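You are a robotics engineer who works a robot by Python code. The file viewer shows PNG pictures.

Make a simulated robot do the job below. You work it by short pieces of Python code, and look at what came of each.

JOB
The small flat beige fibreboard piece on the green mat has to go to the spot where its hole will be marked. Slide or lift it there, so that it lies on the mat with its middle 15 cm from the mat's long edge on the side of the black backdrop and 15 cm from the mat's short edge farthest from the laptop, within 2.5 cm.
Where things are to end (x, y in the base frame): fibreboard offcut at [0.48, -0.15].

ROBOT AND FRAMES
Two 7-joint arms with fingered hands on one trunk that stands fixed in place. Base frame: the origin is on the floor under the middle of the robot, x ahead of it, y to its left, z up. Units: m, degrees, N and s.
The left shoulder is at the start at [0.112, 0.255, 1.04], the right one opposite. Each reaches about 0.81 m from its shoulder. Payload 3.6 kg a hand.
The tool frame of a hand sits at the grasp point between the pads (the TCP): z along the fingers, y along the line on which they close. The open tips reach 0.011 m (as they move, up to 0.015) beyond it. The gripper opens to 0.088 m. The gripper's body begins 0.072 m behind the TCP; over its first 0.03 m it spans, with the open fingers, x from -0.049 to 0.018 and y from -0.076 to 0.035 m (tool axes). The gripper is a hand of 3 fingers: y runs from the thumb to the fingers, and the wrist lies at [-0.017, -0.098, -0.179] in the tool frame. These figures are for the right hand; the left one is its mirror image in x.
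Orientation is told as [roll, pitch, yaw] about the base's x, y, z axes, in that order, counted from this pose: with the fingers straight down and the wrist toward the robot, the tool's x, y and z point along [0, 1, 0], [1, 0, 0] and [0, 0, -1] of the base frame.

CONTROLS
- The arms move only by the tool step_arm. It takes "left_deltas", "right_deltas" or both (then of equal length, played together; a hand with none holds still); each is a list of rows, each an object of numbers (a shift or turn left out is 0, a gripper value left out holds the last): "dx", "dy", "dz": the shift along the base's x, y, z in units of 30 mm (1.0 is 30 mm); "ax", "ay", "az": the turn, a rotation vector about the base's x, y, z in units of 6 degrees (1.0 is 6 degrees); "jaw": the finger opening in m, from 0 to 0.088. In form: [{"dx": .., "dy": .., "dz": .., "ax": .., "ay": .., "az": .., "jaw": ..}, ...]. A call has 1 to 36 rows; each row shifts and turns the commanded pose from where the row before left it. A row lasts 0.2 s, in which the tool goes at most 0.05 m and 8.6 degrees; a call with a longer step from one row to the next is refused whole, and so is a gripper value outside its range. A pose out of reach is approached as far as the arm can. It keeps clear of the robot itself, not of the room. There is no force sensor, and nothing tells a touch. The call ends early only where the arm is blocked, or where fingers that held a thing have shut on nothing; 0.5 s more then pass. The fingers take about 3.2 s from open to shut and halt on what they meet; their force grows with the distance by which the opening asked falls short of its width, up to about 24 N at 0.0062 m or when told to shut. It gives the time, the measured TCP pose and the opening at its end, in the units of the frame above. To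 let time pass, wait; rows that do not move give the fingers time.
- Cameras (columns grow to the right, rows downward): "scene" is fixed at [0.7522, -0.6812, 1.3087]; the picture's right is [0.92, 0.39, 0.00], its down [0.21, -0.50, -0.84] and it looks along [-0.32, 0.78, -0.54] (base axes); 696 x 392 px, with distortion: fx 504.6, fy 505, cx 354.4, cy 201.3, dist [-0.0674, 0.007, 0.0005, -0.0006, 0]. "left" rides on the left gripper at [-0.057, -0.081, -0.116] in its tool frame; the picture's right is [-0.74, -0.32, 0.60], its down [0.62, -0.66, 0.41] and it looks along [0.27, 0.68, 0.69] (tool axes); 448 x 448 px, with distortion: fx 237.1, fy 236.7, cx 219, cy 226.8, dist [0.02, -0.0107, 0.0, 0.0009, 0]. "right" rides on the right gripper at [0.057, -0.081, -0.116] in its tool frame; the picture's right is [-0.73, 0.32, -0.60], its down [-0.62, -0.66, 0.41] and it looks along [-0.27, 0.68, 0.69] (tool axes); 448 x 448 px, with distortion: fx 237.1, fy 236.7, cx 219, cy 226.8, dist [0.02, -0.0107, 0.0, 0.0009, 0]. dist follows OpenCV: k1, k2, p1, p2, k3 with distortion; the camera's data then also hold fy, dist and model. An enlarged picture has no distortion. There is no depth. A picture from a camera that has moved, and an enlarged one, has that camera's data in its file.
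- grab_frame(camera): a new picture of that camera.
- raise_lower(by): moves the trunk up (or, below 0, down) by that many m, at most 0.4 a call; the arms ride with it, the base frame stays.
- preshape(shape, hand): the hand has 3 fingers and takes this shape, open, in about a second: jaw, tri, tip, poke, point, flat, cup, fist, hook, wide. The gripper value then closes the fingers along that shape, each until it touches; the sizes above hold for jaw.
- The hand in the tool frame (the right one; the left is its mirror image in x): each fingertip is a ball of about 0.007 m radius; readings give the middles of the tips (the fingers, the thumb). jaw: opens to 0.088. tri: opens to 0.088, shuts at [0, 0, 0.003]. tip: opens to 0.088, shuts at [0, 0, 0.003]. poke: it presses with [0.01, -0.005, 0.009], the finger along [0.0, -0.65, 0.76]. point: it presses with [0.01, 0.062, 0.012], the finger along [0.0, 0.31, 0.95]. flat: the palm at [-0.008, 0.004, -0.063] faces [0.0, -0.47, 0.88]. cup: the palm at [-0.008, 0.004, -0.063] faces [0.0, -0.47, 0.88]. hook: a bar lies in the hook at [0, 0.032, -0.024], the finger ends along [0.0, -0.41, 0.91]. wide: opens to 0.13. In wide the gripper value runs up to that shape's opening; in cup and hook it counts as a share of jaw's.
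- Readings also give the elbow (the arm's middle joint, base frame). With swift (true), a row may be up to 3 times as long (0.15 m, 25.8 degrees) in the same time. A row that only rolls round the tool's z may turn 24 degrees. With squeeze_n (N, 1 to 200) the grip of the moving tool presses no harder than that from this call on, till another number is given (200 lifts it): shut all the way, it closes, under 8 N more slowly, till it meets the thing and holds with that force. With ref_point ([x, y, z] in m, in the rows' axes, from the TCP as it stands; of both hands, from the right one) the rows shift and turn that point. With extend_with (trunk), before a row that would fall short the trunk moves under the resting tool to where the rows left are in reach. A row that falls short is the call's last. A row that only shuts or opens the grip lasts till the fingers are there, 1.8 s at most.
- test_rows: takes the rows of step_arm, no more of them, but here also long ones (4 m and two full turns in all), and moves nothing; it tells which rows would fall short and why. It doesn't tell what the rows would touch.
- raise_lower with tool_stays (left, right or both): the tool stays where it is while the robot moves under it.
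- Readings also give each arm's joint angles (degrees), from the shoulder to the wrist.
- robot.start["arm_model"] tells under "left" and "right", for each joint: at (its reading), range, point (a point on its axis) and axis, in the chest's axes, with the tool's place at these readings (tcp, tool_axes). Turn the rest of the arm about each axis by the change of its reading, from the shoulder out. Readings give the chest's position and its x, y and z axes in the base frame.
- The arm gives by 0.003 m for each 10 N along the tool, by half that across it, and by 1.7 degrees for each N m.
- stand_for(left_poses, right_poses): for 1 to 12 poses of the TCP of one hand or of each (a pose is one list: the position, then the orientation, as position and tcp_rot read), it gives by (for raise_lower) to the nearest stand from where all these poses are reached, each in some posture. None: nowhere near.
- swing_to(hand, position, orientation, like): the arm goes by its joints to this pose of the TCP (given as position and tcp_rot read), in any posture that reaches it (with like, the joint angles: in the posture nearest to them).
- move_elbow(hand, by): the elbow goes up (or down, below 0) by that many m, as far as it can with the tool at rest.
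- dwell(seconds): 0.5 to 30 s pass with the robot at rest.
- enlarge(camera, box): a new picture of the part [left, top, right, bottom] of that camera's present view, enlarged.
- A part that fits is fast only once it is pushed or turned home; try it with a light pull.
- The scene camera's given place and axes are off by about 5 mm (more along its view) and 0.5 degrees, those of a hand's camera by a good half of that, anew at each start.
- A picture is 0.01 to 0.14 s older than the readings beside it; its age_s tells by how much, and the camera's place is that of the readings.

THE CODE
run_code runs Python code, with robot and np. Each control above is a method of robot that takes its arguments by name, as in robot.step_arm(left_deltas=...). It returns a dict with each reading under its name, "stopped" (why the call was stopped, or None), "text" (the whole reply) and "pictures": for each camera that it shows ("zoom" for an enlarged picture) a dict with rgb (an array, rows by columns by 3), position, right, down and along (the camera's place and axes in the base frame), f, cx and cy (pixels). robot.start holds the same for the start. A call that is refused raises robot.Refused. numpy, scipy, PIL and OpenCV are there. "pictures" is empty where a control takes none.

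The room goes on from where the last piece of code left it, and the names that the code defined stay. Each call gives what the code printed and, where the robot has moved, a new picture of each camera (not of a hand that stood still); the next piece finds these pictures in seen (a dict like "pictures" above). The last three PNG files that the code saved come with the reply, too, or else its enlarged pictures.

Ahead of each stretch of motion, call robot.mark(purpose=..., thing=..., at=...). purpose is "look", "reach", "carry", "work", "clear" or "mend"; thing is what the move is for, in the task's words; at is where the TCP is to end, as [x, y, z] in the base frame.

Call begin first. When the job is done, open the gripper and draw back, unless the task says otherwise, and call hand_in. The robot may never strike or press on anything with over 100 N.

Request:
begin()

```text
The code runs in /workdir/runs/start0.
time_s: 0.0
left_position: [0.5574, 0.1493, 1.0067]
left_tcp_rot: [0.0, 0.1, 0.1]
left_gripper_width: 0.0877
left_shape: jaw
left_fingertips: [[-0.01, 0.0509, 0.0034], [0.0102, 0.0512, 0.0034], [0.0002, -0.0516, 0.0015]]
left_joint angles: [93.1, 28.5, -47.0, 112.3, 54.2, -115.6, 59.3]
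left_elbow: [0.3934, 0.3862, 1.0055]
right_position: [0.4565, -0.3445, 0.9268]
right_tcp_rot: [0.1, 0.1, 0.0]
right_gripper_width: 0.0877
right_shape: jaw
right_fingertips: [[0.0098, 0.0514, 0.0032], [-0.0095, 0.0508, 0.0031], [0.0001, -0.0512, 0.0016]]
right_joint angles: [43.6, 71.7, -5.5, 137.4, 68.1, -94.6, 46.1]
right_elbow: [0.1878, -0.5519, 0.9647]
trunk travel left (down, up): [-0.186, 0.572]
chest position: [0.0965, -0.0011, 1.0432]
chest axes: [[0.9699, -0.0002, -0.2434], [0.0004, 1.0, 0.0007], [0.2434, -0.0007, 0.9699]]
at 0 s; pictures: scene, right, left
```

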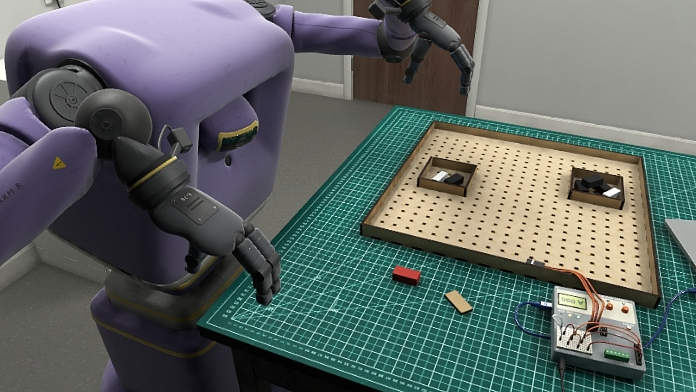

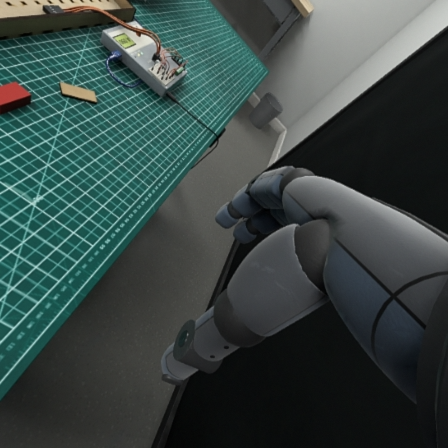

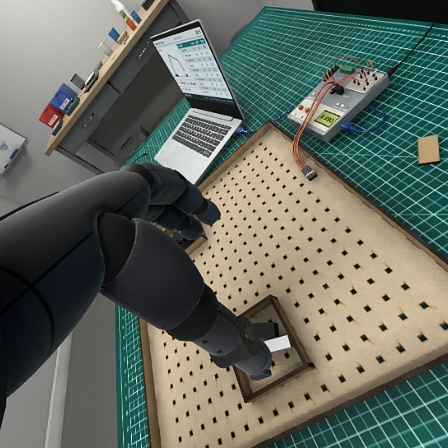

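```python
import cv2, json
from PIL import Image
S=robot.start
print(S.keys())
for k,v in S['pictures'].items():
    print(k,{a:(b if a!='rgb' else b.shape) for a,b in v.items()})
print(S['arm_model'])
z1=robot.enlarge(camera='scene',box=[380,250,500,330])
z2=robot.enlarge(camera='right',box=[40,55,120,135])
z3=robot.enlarge(camera='left',box=[388,120,448,180])
for z in (z1,z2,z3):
    print(z['text']); print({a:(b if a!='rgb' else b.shape) for a,b in z['pictures']['zoom'].items()})
```

```text
dict_keys(['stopped', 'text', 'time_s', 'left_position', 'left_tcp_rot', 'left_gripper_width', 'left_shape', 'left_fingertips', 'left_joint angles', 'left_elbow', 'right_position', 'right_tcp_rot', 'right_gripper_width', 'right_shape', 'right_fingertips', 'right_joint angles', 'right_elbow', 'trunk travel left (down, up)', 'chest position', 'chest axes', 'pictures', 'arm_model'])
scene {'position': array([ 0.7522, -0.6812,  1.3087]), 'right': array([0.9228, 0.3854, 0.    ]), 'down': array([ 0.2073, -0.4964, -0.843 ]), 'along': array([-0.3248,  0.7779, -0.5379]), 'f': 504.6, 'cx': 354.4, 'cy': 201.3, 'fy': 505.0, 'dist': array([-0.0674,  0.007 ,  0.0005, -0.0006,  0.    ]), 'model': 'radial', 'age_s': 0.036, 'rgb': (392, 696, 3)}
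right {'position': array([ 0.3743, -0.2884,  1.0452]), 'right': array([ 0.3198, -0.734 ,  0.5992]), 'down': array([-0.6648, -0.6244, -0.4101]), 'along': array([ 0.6751, -0.2673, -0.6876]), 'f': 237.1, 'cx': 219.0, 'cy': 226.8, 'fy': 236.7, 'dist': array([ 0.02  , -0.0107,  0.    ,  0.0009,  0.    ]), 'model': 'radial', 'age_s': 0.052, 'rgb': (448, 448, 3)}
left {'position': array([0.4743, 0.0918, 1.1227]), 'right': array([-0.3204, -0.734 , -0.5988]), 'down': array([-0.6665,  0.6239, -0.4081]), 'along': array([ 0.6731,  0.2684, -0.6891]), 'f': 237.1, 'cx': 219.0, 'cy': 226.8, 'fy': 236.7, 'dist': array([ 0.02  , -0.0107,  0.    ,  0.0009,  0.    ]), 'model': 'radial', 'age_s': 0.041, 'rgb': (448, 448, 3)}
{'left': {'at': [93.1, 28.5, -46.96, 112.33, 54.2, -115.6, 59.28], 'range': [[-66.0, 170.0], [-23.0, 147.0], [-147.0, 147.0], [2.0, 144.0], [-164.0, 164.0], [-115.0, 115.0], [-172.0, 172.0]], 'point': [[0.0157, 0.1873, 0.0001], [0.0157, 0.2553, 0.0], [0.0979, 0.3, 0.0048], [0.2985, 0.3854, 0.0363], [0.3211, 0.3197, 0.1036], [0.3117, 0.168, 0.227], [0.3546, 0.168, 0.1925]], 'axis': [[-0.0002, -1.0, 0.0006], [-0.0581, 0.0007, 0.9983], [-0.8774, -0.477, -0.0507], [0.3674, -0.6003, -0.7103], [0.0481, 0.775, -0.6301], [-0.5385, -0.5112, -0.6699], [-0.7795, 0.0002, 0.6264]], 'slides': [False, False, False, False, False, False, False], 'tcp': [0.4505, 0.1512, 0.0775], 'tool_axes': [[-0.0001, 1.0, -0.0005], [0.9694, 0.0003, 0.2455], [0.2455, -0.0004, -0.9694]]}, 'right': {'at': [43.56, 71.75, -5.52, 137.36, 68.06, -94.59, 46.08], 'range': [[-66.0, 170.0], [-23.0, 147.0], [-147.0, 147.0], [2.0, 144.0], [-164.0, 164.0], [-115.0, 115.0], [-172.0, 172.0]], 'point': [[0.0157, -0.1859, 0.0003], [0.0156, -0.2539, 0.0004], [0.0359, -0.3428, -0.0207], [0.106, -0.5494, -0.0518], [0.1612,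 -0.5012, 0.0112], [0.2337, -0.3603, 0.1263], [0.2766, -0.3604, 0.0919]], 'axis': [[-0.0002, -1.0, 0.0006], [-0.722, -0.0003, -0.6919], [0.2166, -0.9499, -0.2255], [-0.5847, -0.3112, 0.7492], [0.3702, 0.7193, 0.5878], [0.4511, -0.6924, 0.5632], [0.7798, -0.0011, -0.626]], 'slides': [False, False, False, False, False, False, False], 'tcp': [0.3725, -0.3439, -0.0231], 'tool_axes': [[-0.0002, 1.0, -0.0021], [0.9693, 0.0007, 0.2461], [0.2461, -0.0019, -0.9693]]}}
4.80 times; it has an f, cx and cy of its own
{'position': array([ 0.7522, -0.6812,  1.3087]), 'right': array([0.9228, 0.3854, 0.    ]), 'down': array([ 0.2073, -0.4964, -0.843 ]), 'along': array([-0.3248,  0.7779, -0.5379]), 'f': 2423.2, 'cx': -67.0, 'cy': -234.1, 'age_s': 0.036, 'rgb': (390, 696, 3)}
5.64 times; it has an f, cx and cy of its own
{'position': array([ 0.3743, -0.2884,  1.0452]), 'right': array([ 0.3198, -0.734 ,  0.5992]), 'down': array([-0.6648, -0.6244, -0.4101]), 'along': array([ 0.6751, -0.2673, -0.6876]), 'f': 1337.0, 'cx': 1002.9, 'cy': 962.7, 'age_s': 0.052, 'rgb': (448, 448, 3)}
7.52 times; it has an f, cx and cy of its own
{'position': array([0.4743, 0.0918, 1.1227]), 'right': array([-0.3204, -0.734 , -0.5988]), 'down': array([-0.6665,  0.6239, -0.4081]), 'along': array([ 0.6731,  0.2684, -0.6891]), 'f': 1782.6, 'cx': -1255.3, 'cy': 796.4, 'age_s': 0.041, 'rgb': (448, 448, 3)}
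at 0 s; pictures: 002_zoom.png, 003_zoom.png, 004_zoom.png
```

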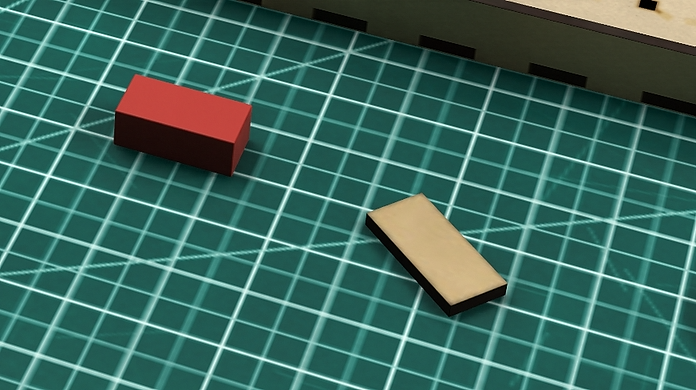

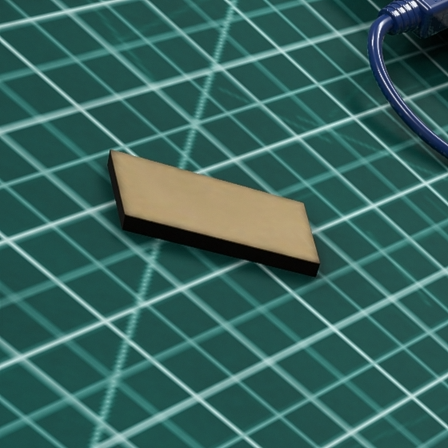

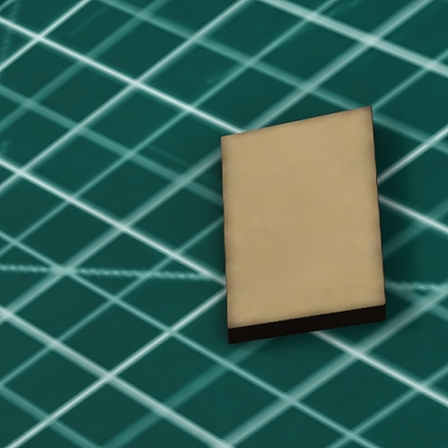

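```python
def ray(p,uv):
    u,v=uv
    if 'dist' in p:
        K=np.array([[p['f'],0,p['cx']],[0,p['fy'],p['cy']],[0,0,1]])
        x,y=cv2.undistortPoints(np.array([[[u,v]]],float),K,p['dist'])[0,0]
    else:
        x,y=(u-p['cx'])/p['f'],(v-p['cy'])/p['f']
    d=x*p['right']+y*p['down']+p['along']
    return np.array(p['position']),d/np.linalg.norm(d)
def tri(rs):
    A=np.zeros((3,3));b=np.zeros(3)
    for o,d in rs:
        M=np.eye(3)-np.outer(d,d);A+=M;b+=M@o
    X=np.linalg.solve(A,b)
    return X,[round(float(np.linalg.norm(np.cross(X-o,d))),4) for o,d in rs]
def onz(p,uv,z):
    o,d=ray(p,uv);return o+d*(z-o[2])/d[2]
def proj(p,X):
    d=np.array(X)-p['position'];c=np.array([d@p['right'],d@p['down'],d@p['along']])
    K=np.array([[p['f'],0,p['cx']],[0,p.get('fy',p['f']),p['cy']],[0,0,1]])
    return cv2.projectPoints(c[None],np.zeros(3),np.zeros(3),K,p.get('dist',np.zeros(5)))[0][0,0]
np.set_printoptions(precision=4,suppress=True)
Z1,Z2,Z3=[z['pictures']['zoom'] for z in (z1,z2,z3)]
c1=[(367,212),(422,193),(507,283),(450,306)]
c2=[(125,216),(110,150),(303,202),(319,263)]
c3=[(385,305),(228,329),(221,137),(371,106)]
C=[]
for a,b,c in zip(c1,c2,c3):
    X,e=tri([ray(Z1,a),ray(Z2,b),ray(Z3,c)]);C.append(X);print(X,e, tri([ray(Z2,b),ray(Z3,c)]))
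C=np.array(C);print(C.mean(0),[np.linalg.norm(C[i]-C[(i+1)%4]) for i in range(4)])
print('bottom A',tri([ray(Z1,(366,223)),ray(Z2,(123,229)),ray(Z3,(385,320))]))
print('bottom D',tri([ray(Z1,(448,317)),ray(Z2,(316,277))]),tri([ray(Z1,c1[3]),ray(Z2,c2[3])]))
P=S['pictures']
for n in P: Image.fromarray(P[n]['rgb']).resize((P[n]['rgb'].shape[1]*2,P[n]['rgb'].shape[0]*2),Image.LANCZOS).save(n+'_big.png')
```

```text
[ 0.6557 -0.0943  0.7622] [0.0062, 0.0058, 0.0017] (array([ 0.6578, -0.097 ,  0.7557]), [0.0005, 0.0005])
[ 0.6702 -0.0781  0.762 ] [0.0059, 0.0055, 0.0017] (array([ 0.6724, -0.0804,  0.7557]), [0.0006, 0.0006])
[ 0.7041 -0.1082  0.7623] [0.0056, 0.0053, 0.0017] (array([ 0.7069, -0.1107,  0.7562]), [0.0006, 0.0006])
[ 0.6897 -0.1245  0.7622] [0.0055, 0.0052, 0.0016] (array([ 0.6922, -0.1272,  0.7563]), [0.0005, 0.0005])
[ 0.6799 -0.1013  0.7622] [np.float64(0.021746078783254276), np.float64(0.04538745549923182), np.float64(0.021761053024776652), np.float64(0.04550603918131388)]
bottom A (array([ 0.6558, -0.0944,  0.7577]), [0.0061, 0.0056, 0.0018])
bottom D (array([ 0.6898, -0.1262,  0.7594]), [0.0053, 0.0053]) (array([ 0.6899, -0.1258,  0.7638]), [0.0053, 0.0053])
at 0 s; pictures: scene_big.png, right_big.png, left_big.png
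```

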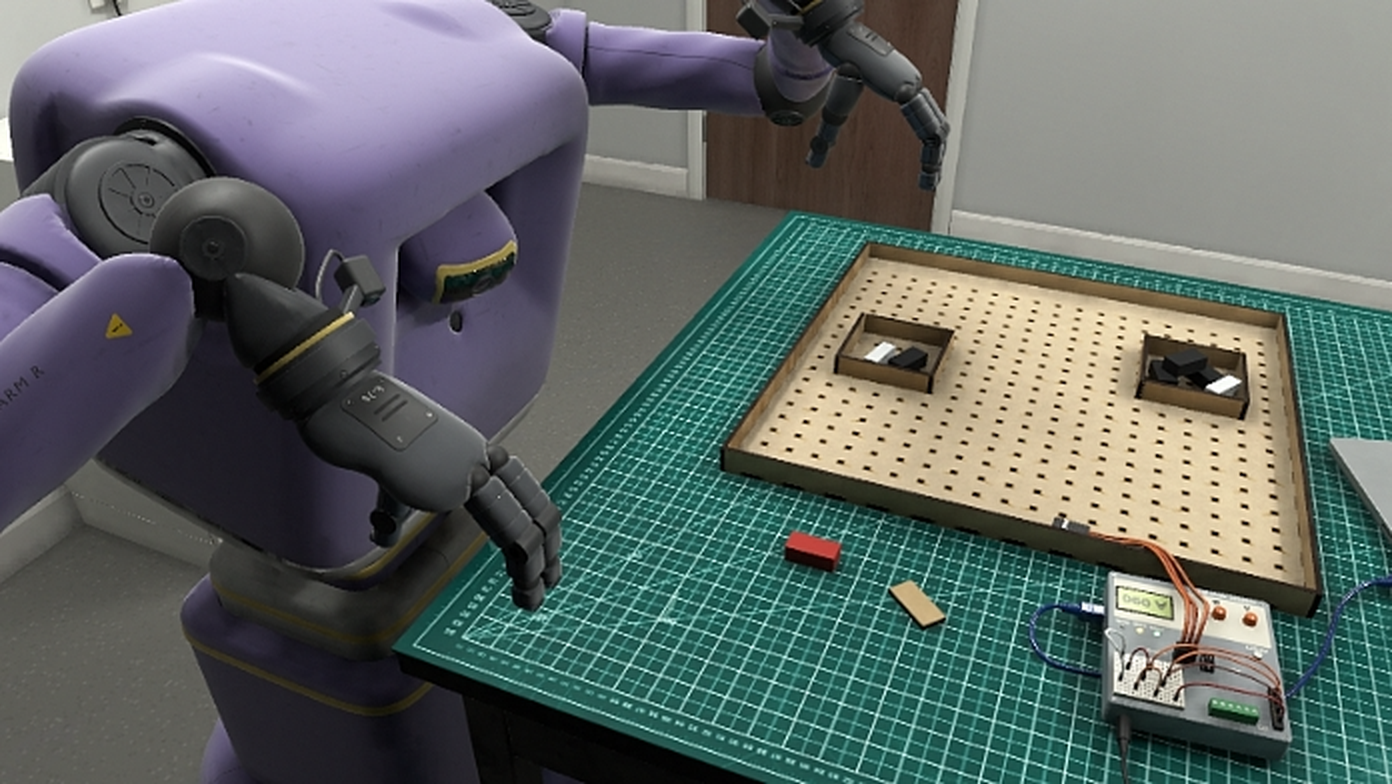

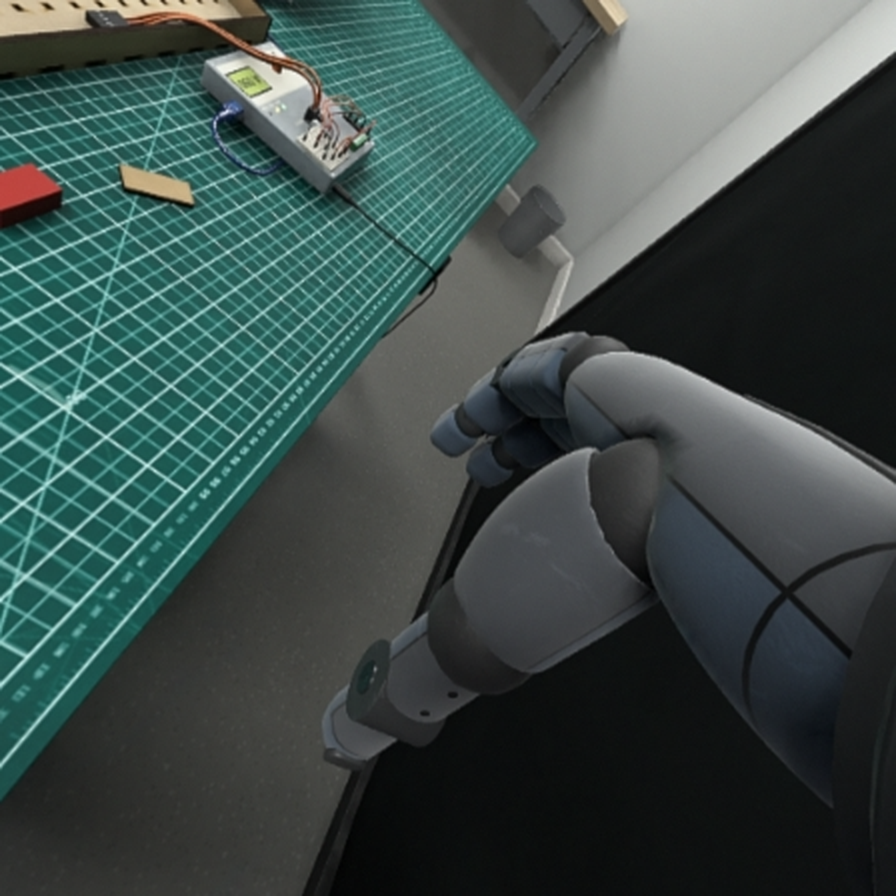

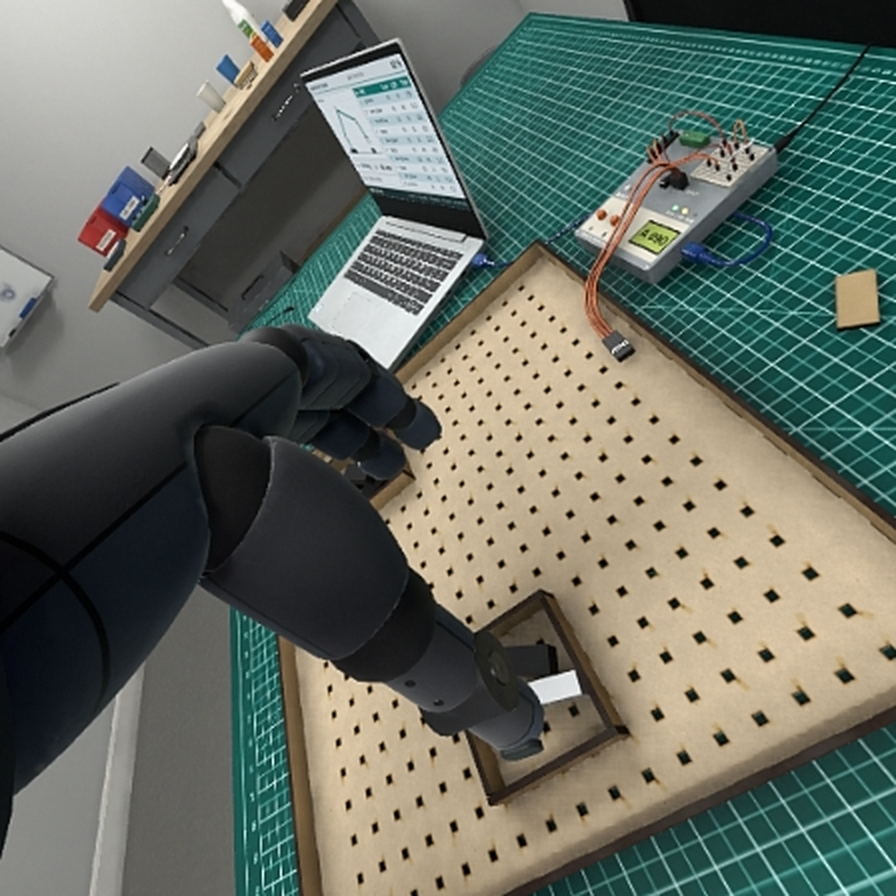

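```python
def projN(p,X):
    d=X-p['position'];c=np.stack([d@p['right'],d@p['down'],d@p['along']],-1)
    x=c[...,0]/c[...,2];y=c[...,1]/c[...,2]
    if 'dist' in p:
        k1,k2,p1,p2,k3=p['dist'];r2=x*x+y*y;s=1+k1*r2+k2*r2*r2+k3*r2**3
        bad=(r2>2.5)|(c[...,2]<0)
        x,y=x*s+2*p1*x*y+p2*(r2+2*x*x),y*s+p1*(r2+2*y*y)+2*p2*x*y
        x=np.where(bad,-10,x)
    return np.stack([p['f']*x+p['cx'],p.get('fy',p['f'])*y+p['cy']],-1)
def rect(p,z,x0=0.3,x1=0.85,y0=-0.35,y1=0.05,res=0.0005):
    xs=np.arange(x0,x1,res);ys=np.arange(y1,y0,-res)
    X,Y=np.meshgrid(xs,ys);uv=projN(p,np.stack([X,Y,np.full_like(X,z)],-1)).astype(np.float32)
    return cv2.remap(p['rgb'],uv[...,0],uv[...,1],cv2.INTER_CUBIC)
for n in P:
    im=rect(P[n],0.752).copy()
    cv2.circle(im,(int((0.48-0.3)/0.0005),int((0.05+0.15)/0.0005)),50,(255,255,0),1)
    Image.fromarray(im).save(n+'_rect.png')
```

```text
at 0 s; pictures: scene_rect.png, right_rect.png, left_rect.png
```

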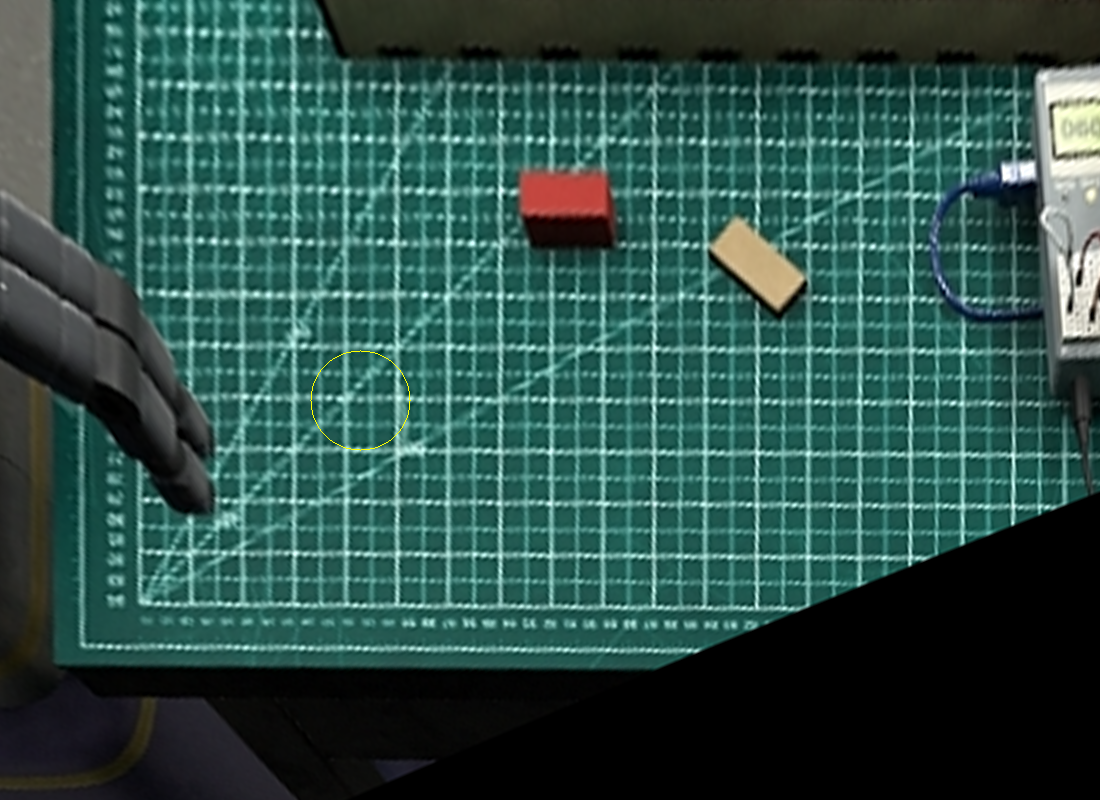

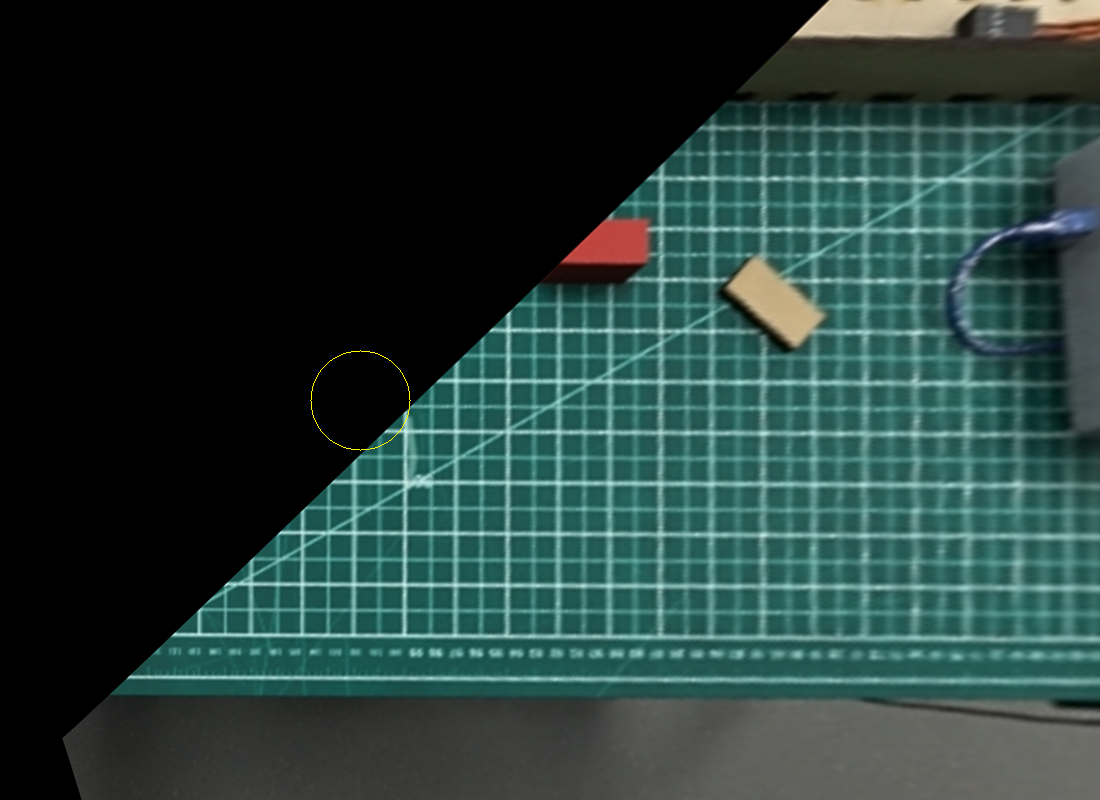

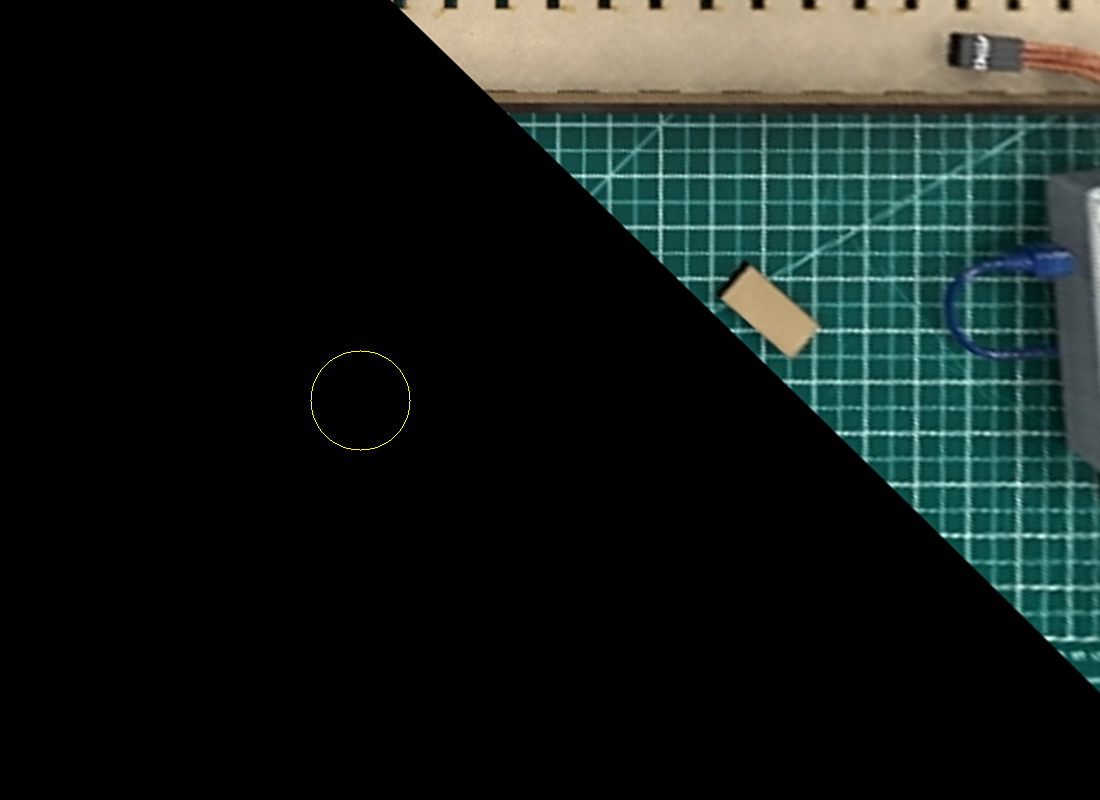

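```python
from scipy.spatial.transform import Rotation as Rot
def ease(t): return 0.5-0.5*np.cos(np.pi*t)
def rows_from(pts,yaws=None,jaws=None):
    R=[]
    for i in range(1,len(pts)):
        d=(np.array(pts[i])-np.array(pts[i-1]))/0.03
        r={'dx':float(d[0]),'dy':float(d[1]),'dz':float(d[2])}
        if yaws is not None: r['az']=float((yaws[i]-yaws[i-1])/6)
        if jaws is not None: r['jaw']=float(jaws[i])
        R.append(r)
    return R
def bez(cp,s):
    cp=[np.array(c,float) for c in cp]
    while len(cp)>1: cp=[(1-s)*a+s*b for a,b in zip(cp[:-1],cp[1:])]
    return cp[0]
p0=np.array(S['right_position']);pre=np.array([0.682,-0.104,0.805]);yaw=48.7
n=14;ss=ease(np.linspace(0,1,n+1))
pts=[bez([p0,[0.66,-0.128,0.88],pre],s) for s in ss]
rows1=rows_from(pts,yaw*ss,np.linspace(0.088,0.040,n+1))
print(max(np.linalg.norm(np.diff(pts,axis=0),axis=1)))
ext=rows_from([pre,[0.682,-0.104,0.765],[0.58,-0.15,0.79],[0.48,-0.15,0.765],[0.48,-0.15,0.86]])
print(robot.test_rows(right_deltas=rows1+ext)['text'])
```

```text
0.04565436140197883
every row is in reach
right fingertips at the last pose, as now bent (base frame): [[0.504, -0.105, 0.859], [0.519, -0.119, 0.859], [0.444, -0.189, 0.861]]
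at 0 s; pictures: scene
```

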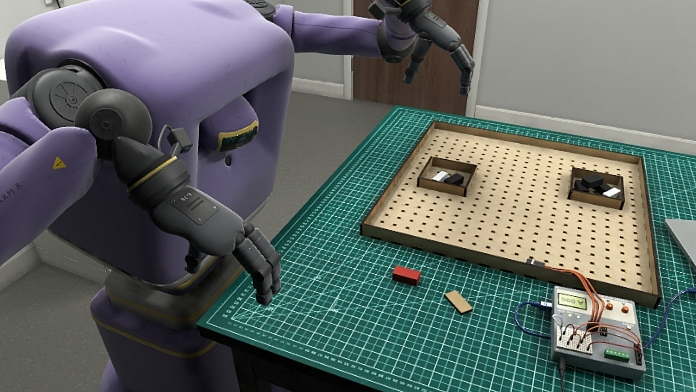

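```python
robot.mark(purpose='reach',thing='fibreboard piece',at=[0.682,-0.104,0.766])
r1=robot.step_arm(right_deltas=rows1)
print(r1['text'])
```

```text
time_s: 3.8
left_position: [0.5571, 0.1499, 1.006]
left_tcp_rot: [0.0, 0.2, 0.1]
left_gripper_width: 0.0877
left_shape: jaw
left_fingertips: [[-0.01, 0.0509, 0.0034], [0.0102, 0.0512, 0.0034], [0.0002, -0.0516, 0.0015]]
left_joint angles: [93.1, 28.4, -47.0, 112.5, 54.3, -115.8, 59.4]
left_elbow: [0.3937, 0.3835, 1.0074]
right_position: [0.6793, -0.1042, 0.8075]
right_tcp_rot: [0.0, 0.1, 48.8]
right_gripper_width: 0.0405
right_shape: jaw
right_fingertips: [[0.0109, 0.0268, 0.002], [-0.01, 0.0269, 0.0029], [0.0001, -0.0283, 0.003]]
right_joint angles: [74.4, 18.3, -45.3, 72.8, 58.6, -73.7, -12.7]
right_elbow: [0.3845, -0.3333, 0.9086]
right joints allow a turn about the tool's z of: [130.0, -50.0]
trunk travel left (down, up): [-0.186, 0.572]
chest position: [0.0969, 0.0009, 1.0421]
chest axes: [[0.9697, 0.0, -0.2442], [0.0, 1.0, -0.0001], [0.2442, 0.0001, 0.9697]]
at 4 s; pictures: scene, right
```

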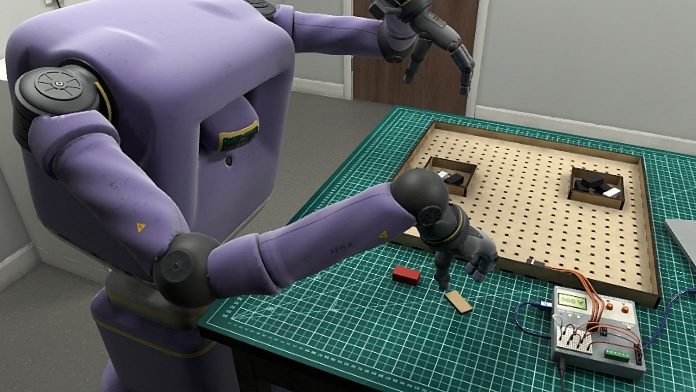

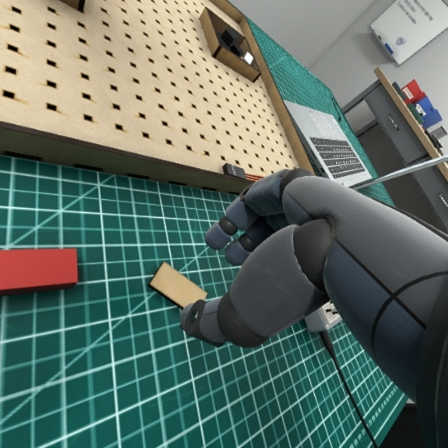

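```python
g=robot.grab_frame(camera='right');print(g['text'])
P1=g['pictures']['right'];print({a:b for a,b in P1.items() if a!='rgb'}); print(seen['right']['position'])
z4=robot.enlarge(camera='right',box=[135,210,275,350]);Z4=z4['pictures']['zoom']
print({a:b for a,b in Z4.items() if a!='rgb'})
Image.fromarray(Z4['rgb']).resize((896,896),Image.LANCZOS).save('z4.png')
Image.fromarray(rect(P1,0.752)).save('r1_rect.png')
```

```text
taken
{'position': array([ 0.5847, -0.1285,  0.9251]), 'right': array([ 0.7631, -0.2432,  0.5988]), 'down': array([ 0.0305, -0.9119, -0.4093]), 'along': array([ 0.6456,  0.3306, -0.6884]), 'f': 237.1, 'cx': 219.0, 'cy': 226.8, 'fy': 236.7, 'dist': array([ 0.02  , -0.0107,  0.    ,  0.0009,  0.    ]), 'model': 'radial', 'age_s': 0.043}
[ 0.5847 -0.1285  0.9251]
{'position': array([ 0.5847, -0.1285,  0.9251]), 'right': array([ 0.7631, -0.2432,  0.5988]), 'down': array([ 0.0305, -0.9119, -0.4093]), 'along': array([ 0.6456,  0.3306, -0.6884]), 'f': 760.0, 'cx': 268.7, 'cy': 54.0, 'age_s': 0.043}
at 4 s; pictures: z4.png, r1_rect.png
```

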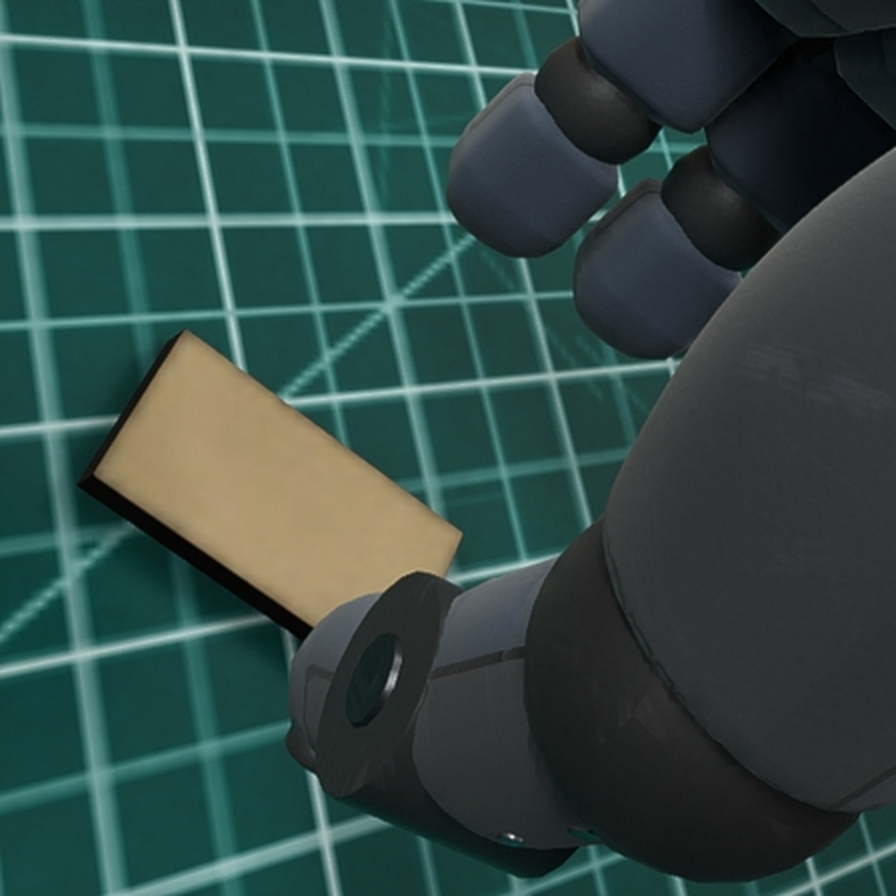

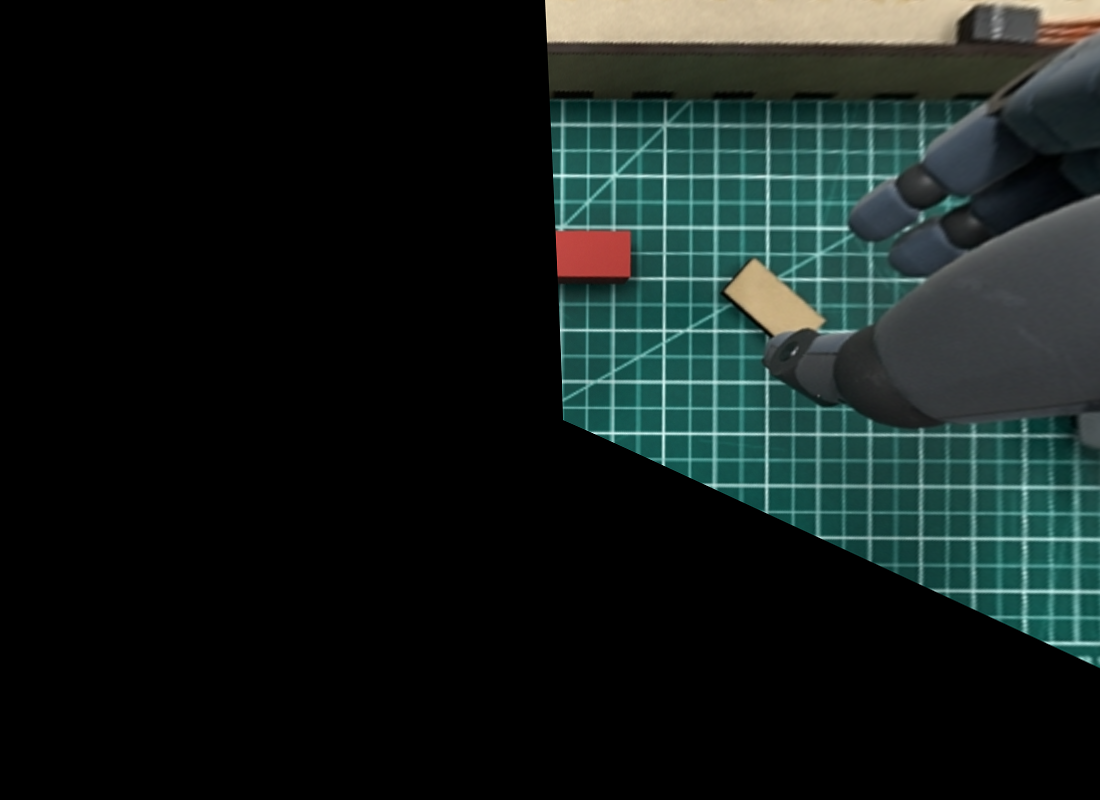

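```python
from scipy.optimize import least_squares
def crossings(p,off=(0,0),z=0.752,sc=51.2):
    x0,x1,y0,y1,res=0.3,1.1,-0.35,0.05,0.0005
    im=rect(p,z,x0,x1,y0,y1,res).astype(np.float32);out=[]
    for i in range(-12,14):
        for j in range(-4,6):
            u=765+sc*i+off[0];v=330+sc*j+off[1];ok=True
            for it in range(2):
                ui,vi=int(round(u)),int(round(v));h=14
                w=im[vi-h:vi+h+1,ui-h:ui+h+1]
                if w.shape[:2]!=(2*h+1,2*h+1) or ((w[...,1]-w[...,0])<12).mean()>0.01 or ((w[...,2]-w[...,1])>12).mean()>0.01: ok=False;break
                gq=w.mean(-1);cs=[]
                for pr in (gq.mean(0),gq.mean(1)):
                    pr=pr-np.median(pr)
                    if pr.max()<25: ok=False;break
                    k=pr.argmax();ww=np.clip(pr-0.35*pr.max(),0,None);ww[np.abs(np.arange(len(pr))-k)>6]=0
                    cs.append((ww*np.arange(len(pr))).sum()/ww.sum()-h)
                if not ok:break
                u,v=ui+cs[0],vi+cs[1]
            if ok: out.append((i,j,*projN(p,np.array([x0+u*res,y1-v*res,z]))))
    return np.array(out)
views=[('right',P['right'],crossings(P['right'])),('right',P1,crossings(P1,(3,0))),('left',P['left'],crossings(P['left'])),('scene',P['scene'],crossings(P['scene'],(-8,-33),sc=51.6))]
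print([len(v[2]) for v in views])
def adj(p,e):
    q=dict(p);M=np.stack([p['right'],p['down'],p['along']],1);U,_,Vt=np.linalg.svd(M);M=U@Vt
    q['position']=p['position']+M@e[:3];M=M@Rot.from_rotvec(e[3:]).as_matrix()
    q['right'],q['down'],q['along']=M.T;return q
ci={'right':0,'left':1,'scene':2}
def fit(views,tips=()):
    def cams(x): return [adj(p,x[6+6*ci[n]:12+6*ci[n]]+x[24+6*k:30+6*k]) for k,(n,p,c) in enumerate(views)]
    def f(x):
        z,ox,oy,sx,sy,th=x[:6];r=[]
        for q,(n,p,c) in zip(cams(x),views):
            a=c[:,0]*sx;b=-c[:,1]*sy
            X=np.stack([ox+a*np.cos(th)-b*np.sin(th),oy+a*np.sin(th)+b*np.cos(th),np.full(len(c),z)],1)
            r.append(((projN(q,X)-c[:,2:])/0.3).ravel())
        sg=np.r_[[0.003]*3,[np.radians(0.3)]*3]
        r+= [x[6:12]/sg,x[12:18]/sg,x[18:24]/np.r_[0.005,0.005,0.01,[np.radians(0.5)]*3]]
        for k in range(len(views)): r.append(x[24+6*k:30+6*k]/np.r_[[0.0005]*3,[np.radians(0.08)]*3])
        return np.concatenate(r)
    x0=np.r_[0.752,0.6825,-0.115,0.0256,0.0256,0,np.zeros(18+6*len(views))]
    s=least_squares(f,x0,x_scale=0.001,loss='soft_l1',f_scale=2.5)
    sd=np.sqrt(np.diag(np.linalg.inv(s.jac.T@s.jac)))
    return s.x,sd,np.sqrt(np.mean(s.fun**2))
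x,sd,rms=fit(views);np.set_printoptions(precision=5,suppress=True)
print(x[:6],sd[:6],rms);print(x[6:].reshape(-1,6));print(sd[6:12])
E=lambda n,k:x[6+6*ci[n]:12+6*ci[n]]+x[24+6*k:30+6*k]
A1,A2,A3,A4=adj(Z1,E('scene',3)),adj(Z2,E('right',0)),adj(Z3,E('left',2)),adj(Z4,E('right',1))
c4=[(92/2,474/2),(185/2,328/2),(464/2,534/2),None];C=[]
for a,b,c,d in zip(c1,c2,c3,c4):
    X,e=tri([ray(A1,a),ray(A2,b),ray(A3,c)]+([ray(A4,d)] if d else []));C.append(X);print(X,e)
C=np.array(C);print(C.mean(0),np.degrees(np.arctan2(*(C[2]+C[3]-C[0]-C[1])[[1,0]]))+90)
print('bottom A',tri([ray(A1,(366,223)),ray(A2,(123,229)),ray(A3,(385,320)),ray(A4,(77/2,485/2))]))
def toolR(rpy): return Rot.from_euler('xyz',rpy,degrees=True).as_matrix()@np.array([[0,1,0],[1,0,0],[0,0,-1]]).T
T=np.array(r1['right_position'])+np.array(r1['right_fingertips'])@toolR(r1['right_tcp_rot']).T
print(T)
im=np.array(Image.fromarray(Z4['rgb']).resize((896,896),Image.LANCZOS))
for t in T:
    for q,col in ((Z4,(255,0,0)),(A4,(255,255,0))):
        uv=projN(q,t)*2;cv2.circle(im,tuple(int(a) for a in uv),int(2*q['f']*0.007/((t-q['position'])@q['along'])),col,1)
Image.fromarray(im).save('z4o.png')
```

```text
[96, 54, 65, 168]
[ 0.75489  0.68097 -0.11294  0.02543  0.02542 -0.00378] [0.00246 0.00187 0.00147 0.00012 0.00012 0.00293] 0.3503990650943788
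[[-0.0004  -0.00198 -0.00065  0.00301 -0.00241  0.0012 ]
 [ 0.00029  0.00012  0.0017   0.00241 -0.00078 -0.00021]
 [-0.00205 -0.00066 -0.00374 -0.00965  0.00044 -0.00051]
 [ 0.00007 -0.00007 -0.00002 -0.00041 -0.00002 -0.00001]
 [-0.00009  0.00001  0.       0.00063 -0.00014  0.0001 ]
 [ 0.00001  0.       0.00005  0.00017 -0.00006 -0.00001]
 [-0.00002 -0.00001 -0.00001 -0.00023  0.00001 -0.00001]]
[0.00168 0.00157 0.00178 0.00206 0.00166 0.00222]
[ 0.65771 -0.09448  0.75911] [0.0007, 0.0003, 0.0008, 0.0002]
[ 0.67222 -0.07814  0.759  ] [0.0004, 0.0002, 0.0009, 0.0003]
[ 0.70642 -0.10847  0.75947] [0.0002, 0.0003, 0.0009, 0.0005]
[ 0.69189 -0.12479  0.75915] [0.0004, 0.0004, 0.0007]
[ 0.68206 -0.10147  0.75918] 48.433370198800894
bottom A (array([ 0.6578 , -0.09457,  0.75458]), [0.0007, 0.0003, 0.001, 0.0001])
[[ 0.68875 -0.07686  0.80545]
 [ 0.70454 -0.09055  0.80455]
 [ 0.66058 -0.12543  0.80455]]
at 4 s; pictures: z4o.png
```

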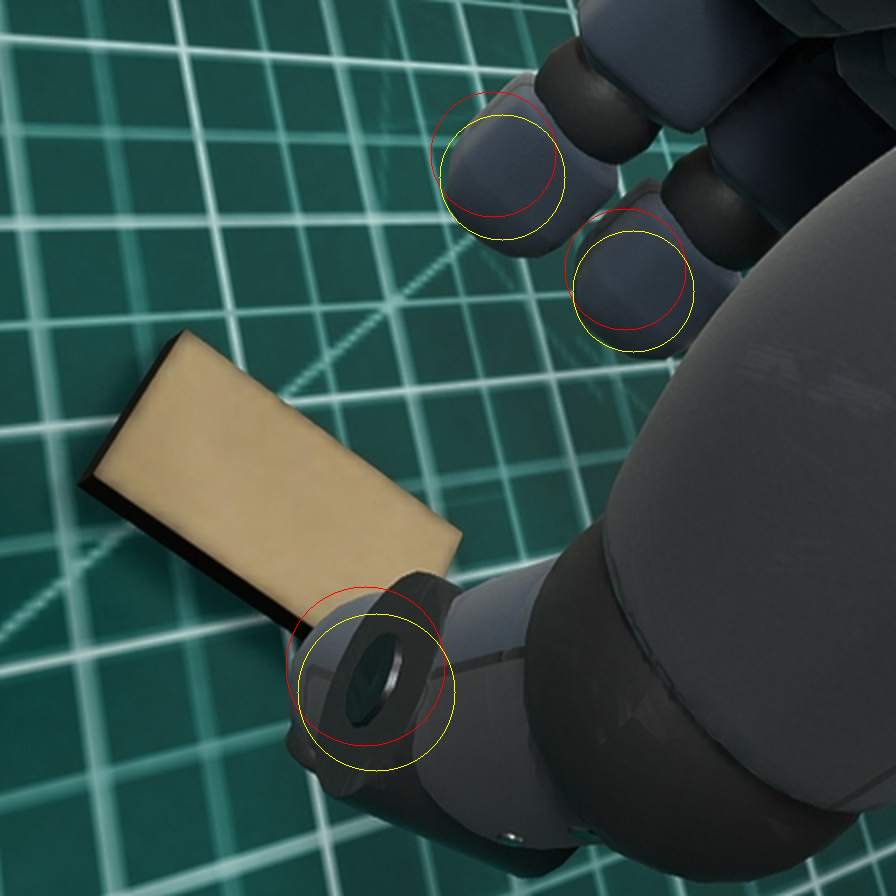

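```python
As=adj(P['scene'],E('scene',3))
im=rect(As,x[0],0.31,0.51,-0.32,-0.12,0.00025).copy()
cv2.line(im,(80,0),(80,799),(255,255,0),1);cv2.line(im,(0,720),(799,720),(255,255,0),1)
Image.fromarray(im).save('corner.png')
p=np.array(r1['right_position']);gp=np.array([0.682,-0.1018,0.764])
n=5;ss=ease(np.linspace(0,1,n+1))
rows2=rows_from([bez([p,gp+[0,0,0.02],gp],s) for s in ss],-0.3*ss,np.linspace(0.040,0.034,n+1))
for r in rows2: r['jaw']=0.034
print(rows2)
```

```text
[{'dx': 0.016367794066407537, 'dy': 0.014549150281252532, 'dz': -0.1485395145768583, 'az': -0.004774575140626313, 'jaw': 0.034}, {'dx': 0.03507788237343916, 'dy': 0.031180339887499263, 'dz': -0.3788046623359335, 'az': -0.012500000000000002, 'jaw': 0.034}, {'dx': 0.027811529493744956, 'dy': 0.024721359549995568, 'dz': -0.44807464184368023, 'az': -0.015450849718747372, 'jaw': 0.034}, {'dx': 0.009922117626563292, 'dy': 0.00881966011250096, 'dz': -0.3461953376640607, 'az': -0.012500000000000002, 'jaw': 0.034}, {'dx': 0.0008206764398462537, 'dy': 0.0007294901687516602, 'dz': -0.12838584357946678, 'az': -0.00477457514062631, 'jaw': 0.034}]
at 4 s; pictures: corner.png
```

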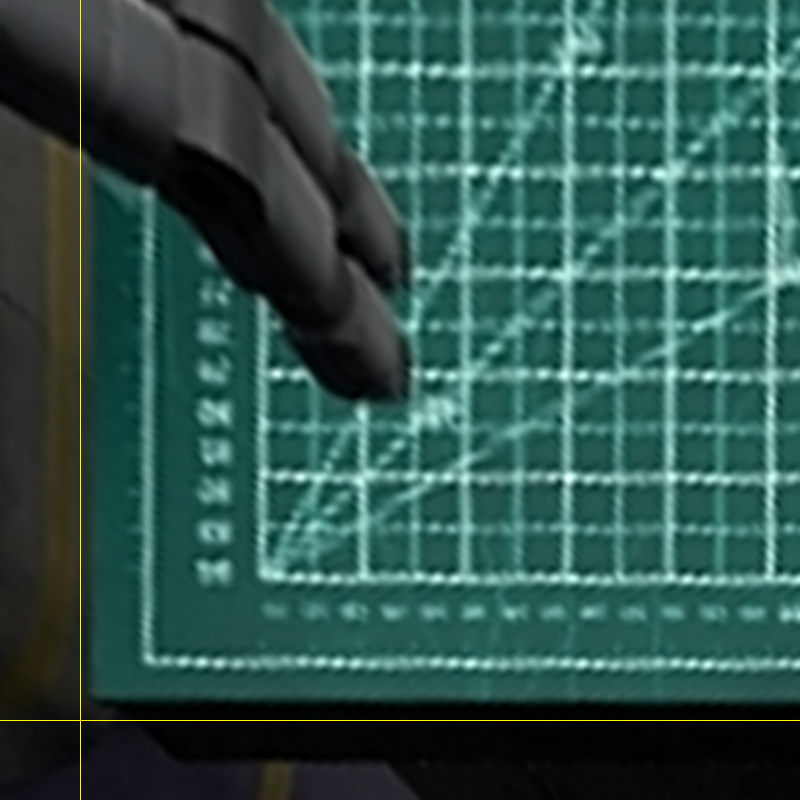

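```python
gp=np.array([0.682,-0.102,0.7637])
rows2=rows_from([bez([p,gp+[0,0,0.02],gp],s) for s in ss],-0.3*ss,[0.034]*6)
robot.mark(purpose='reach',thing='fibreboard piece',at=gp.tolist())
r2=robot.step_arm(right_deltas=rows2)
def show(r):
    print(r['stopped'],r['time_s'])
    for k in r:
        if k.startswith('right') or k.startswith('chest p'): print(k,r[k])
show(r2)
z5=robot.enlarge(camera='right',box=[150,195,290,335]);Z5=z5['pictures']['zoom']
Image.fromarray(Z5['rgb']).resize((896,896),Image.LANCZOS).save('z5.png')
z6=robot.enlarge(camera='scene',box=[405,265,521,330]);Z6=z6['pictures']['zoom']
Image.fromarray(Z6['rgb']).resize((1392,780),Image.LANCZOS).save('z6.png')
```

```text
None 5.2
right_position [0.6824, -0.1008, 0.7647]
right_tcp_rot [0.0, 0.1, 48.8]
right_gripper_width 0.0324
right_shape jaw
right_fingertips [[0.0095, 0.0239, 0.0029], [-0.0096, 0.0236, 0.0031], [-0.0002, -0.025, 0.0027]]
right_joint angles [71.3, 17.0, -46.1, 69.0, 57.2, -68.9, -15.6]
right_elbow [0.3812, -0.3274, 0.8917]
right joints allow a turn about the tool's z of [130.0, -40.0]
chest position [0.0964, -0.0013, 1.0438]
at 5 s; pictures: scene, right, z5.png, z6.png
```

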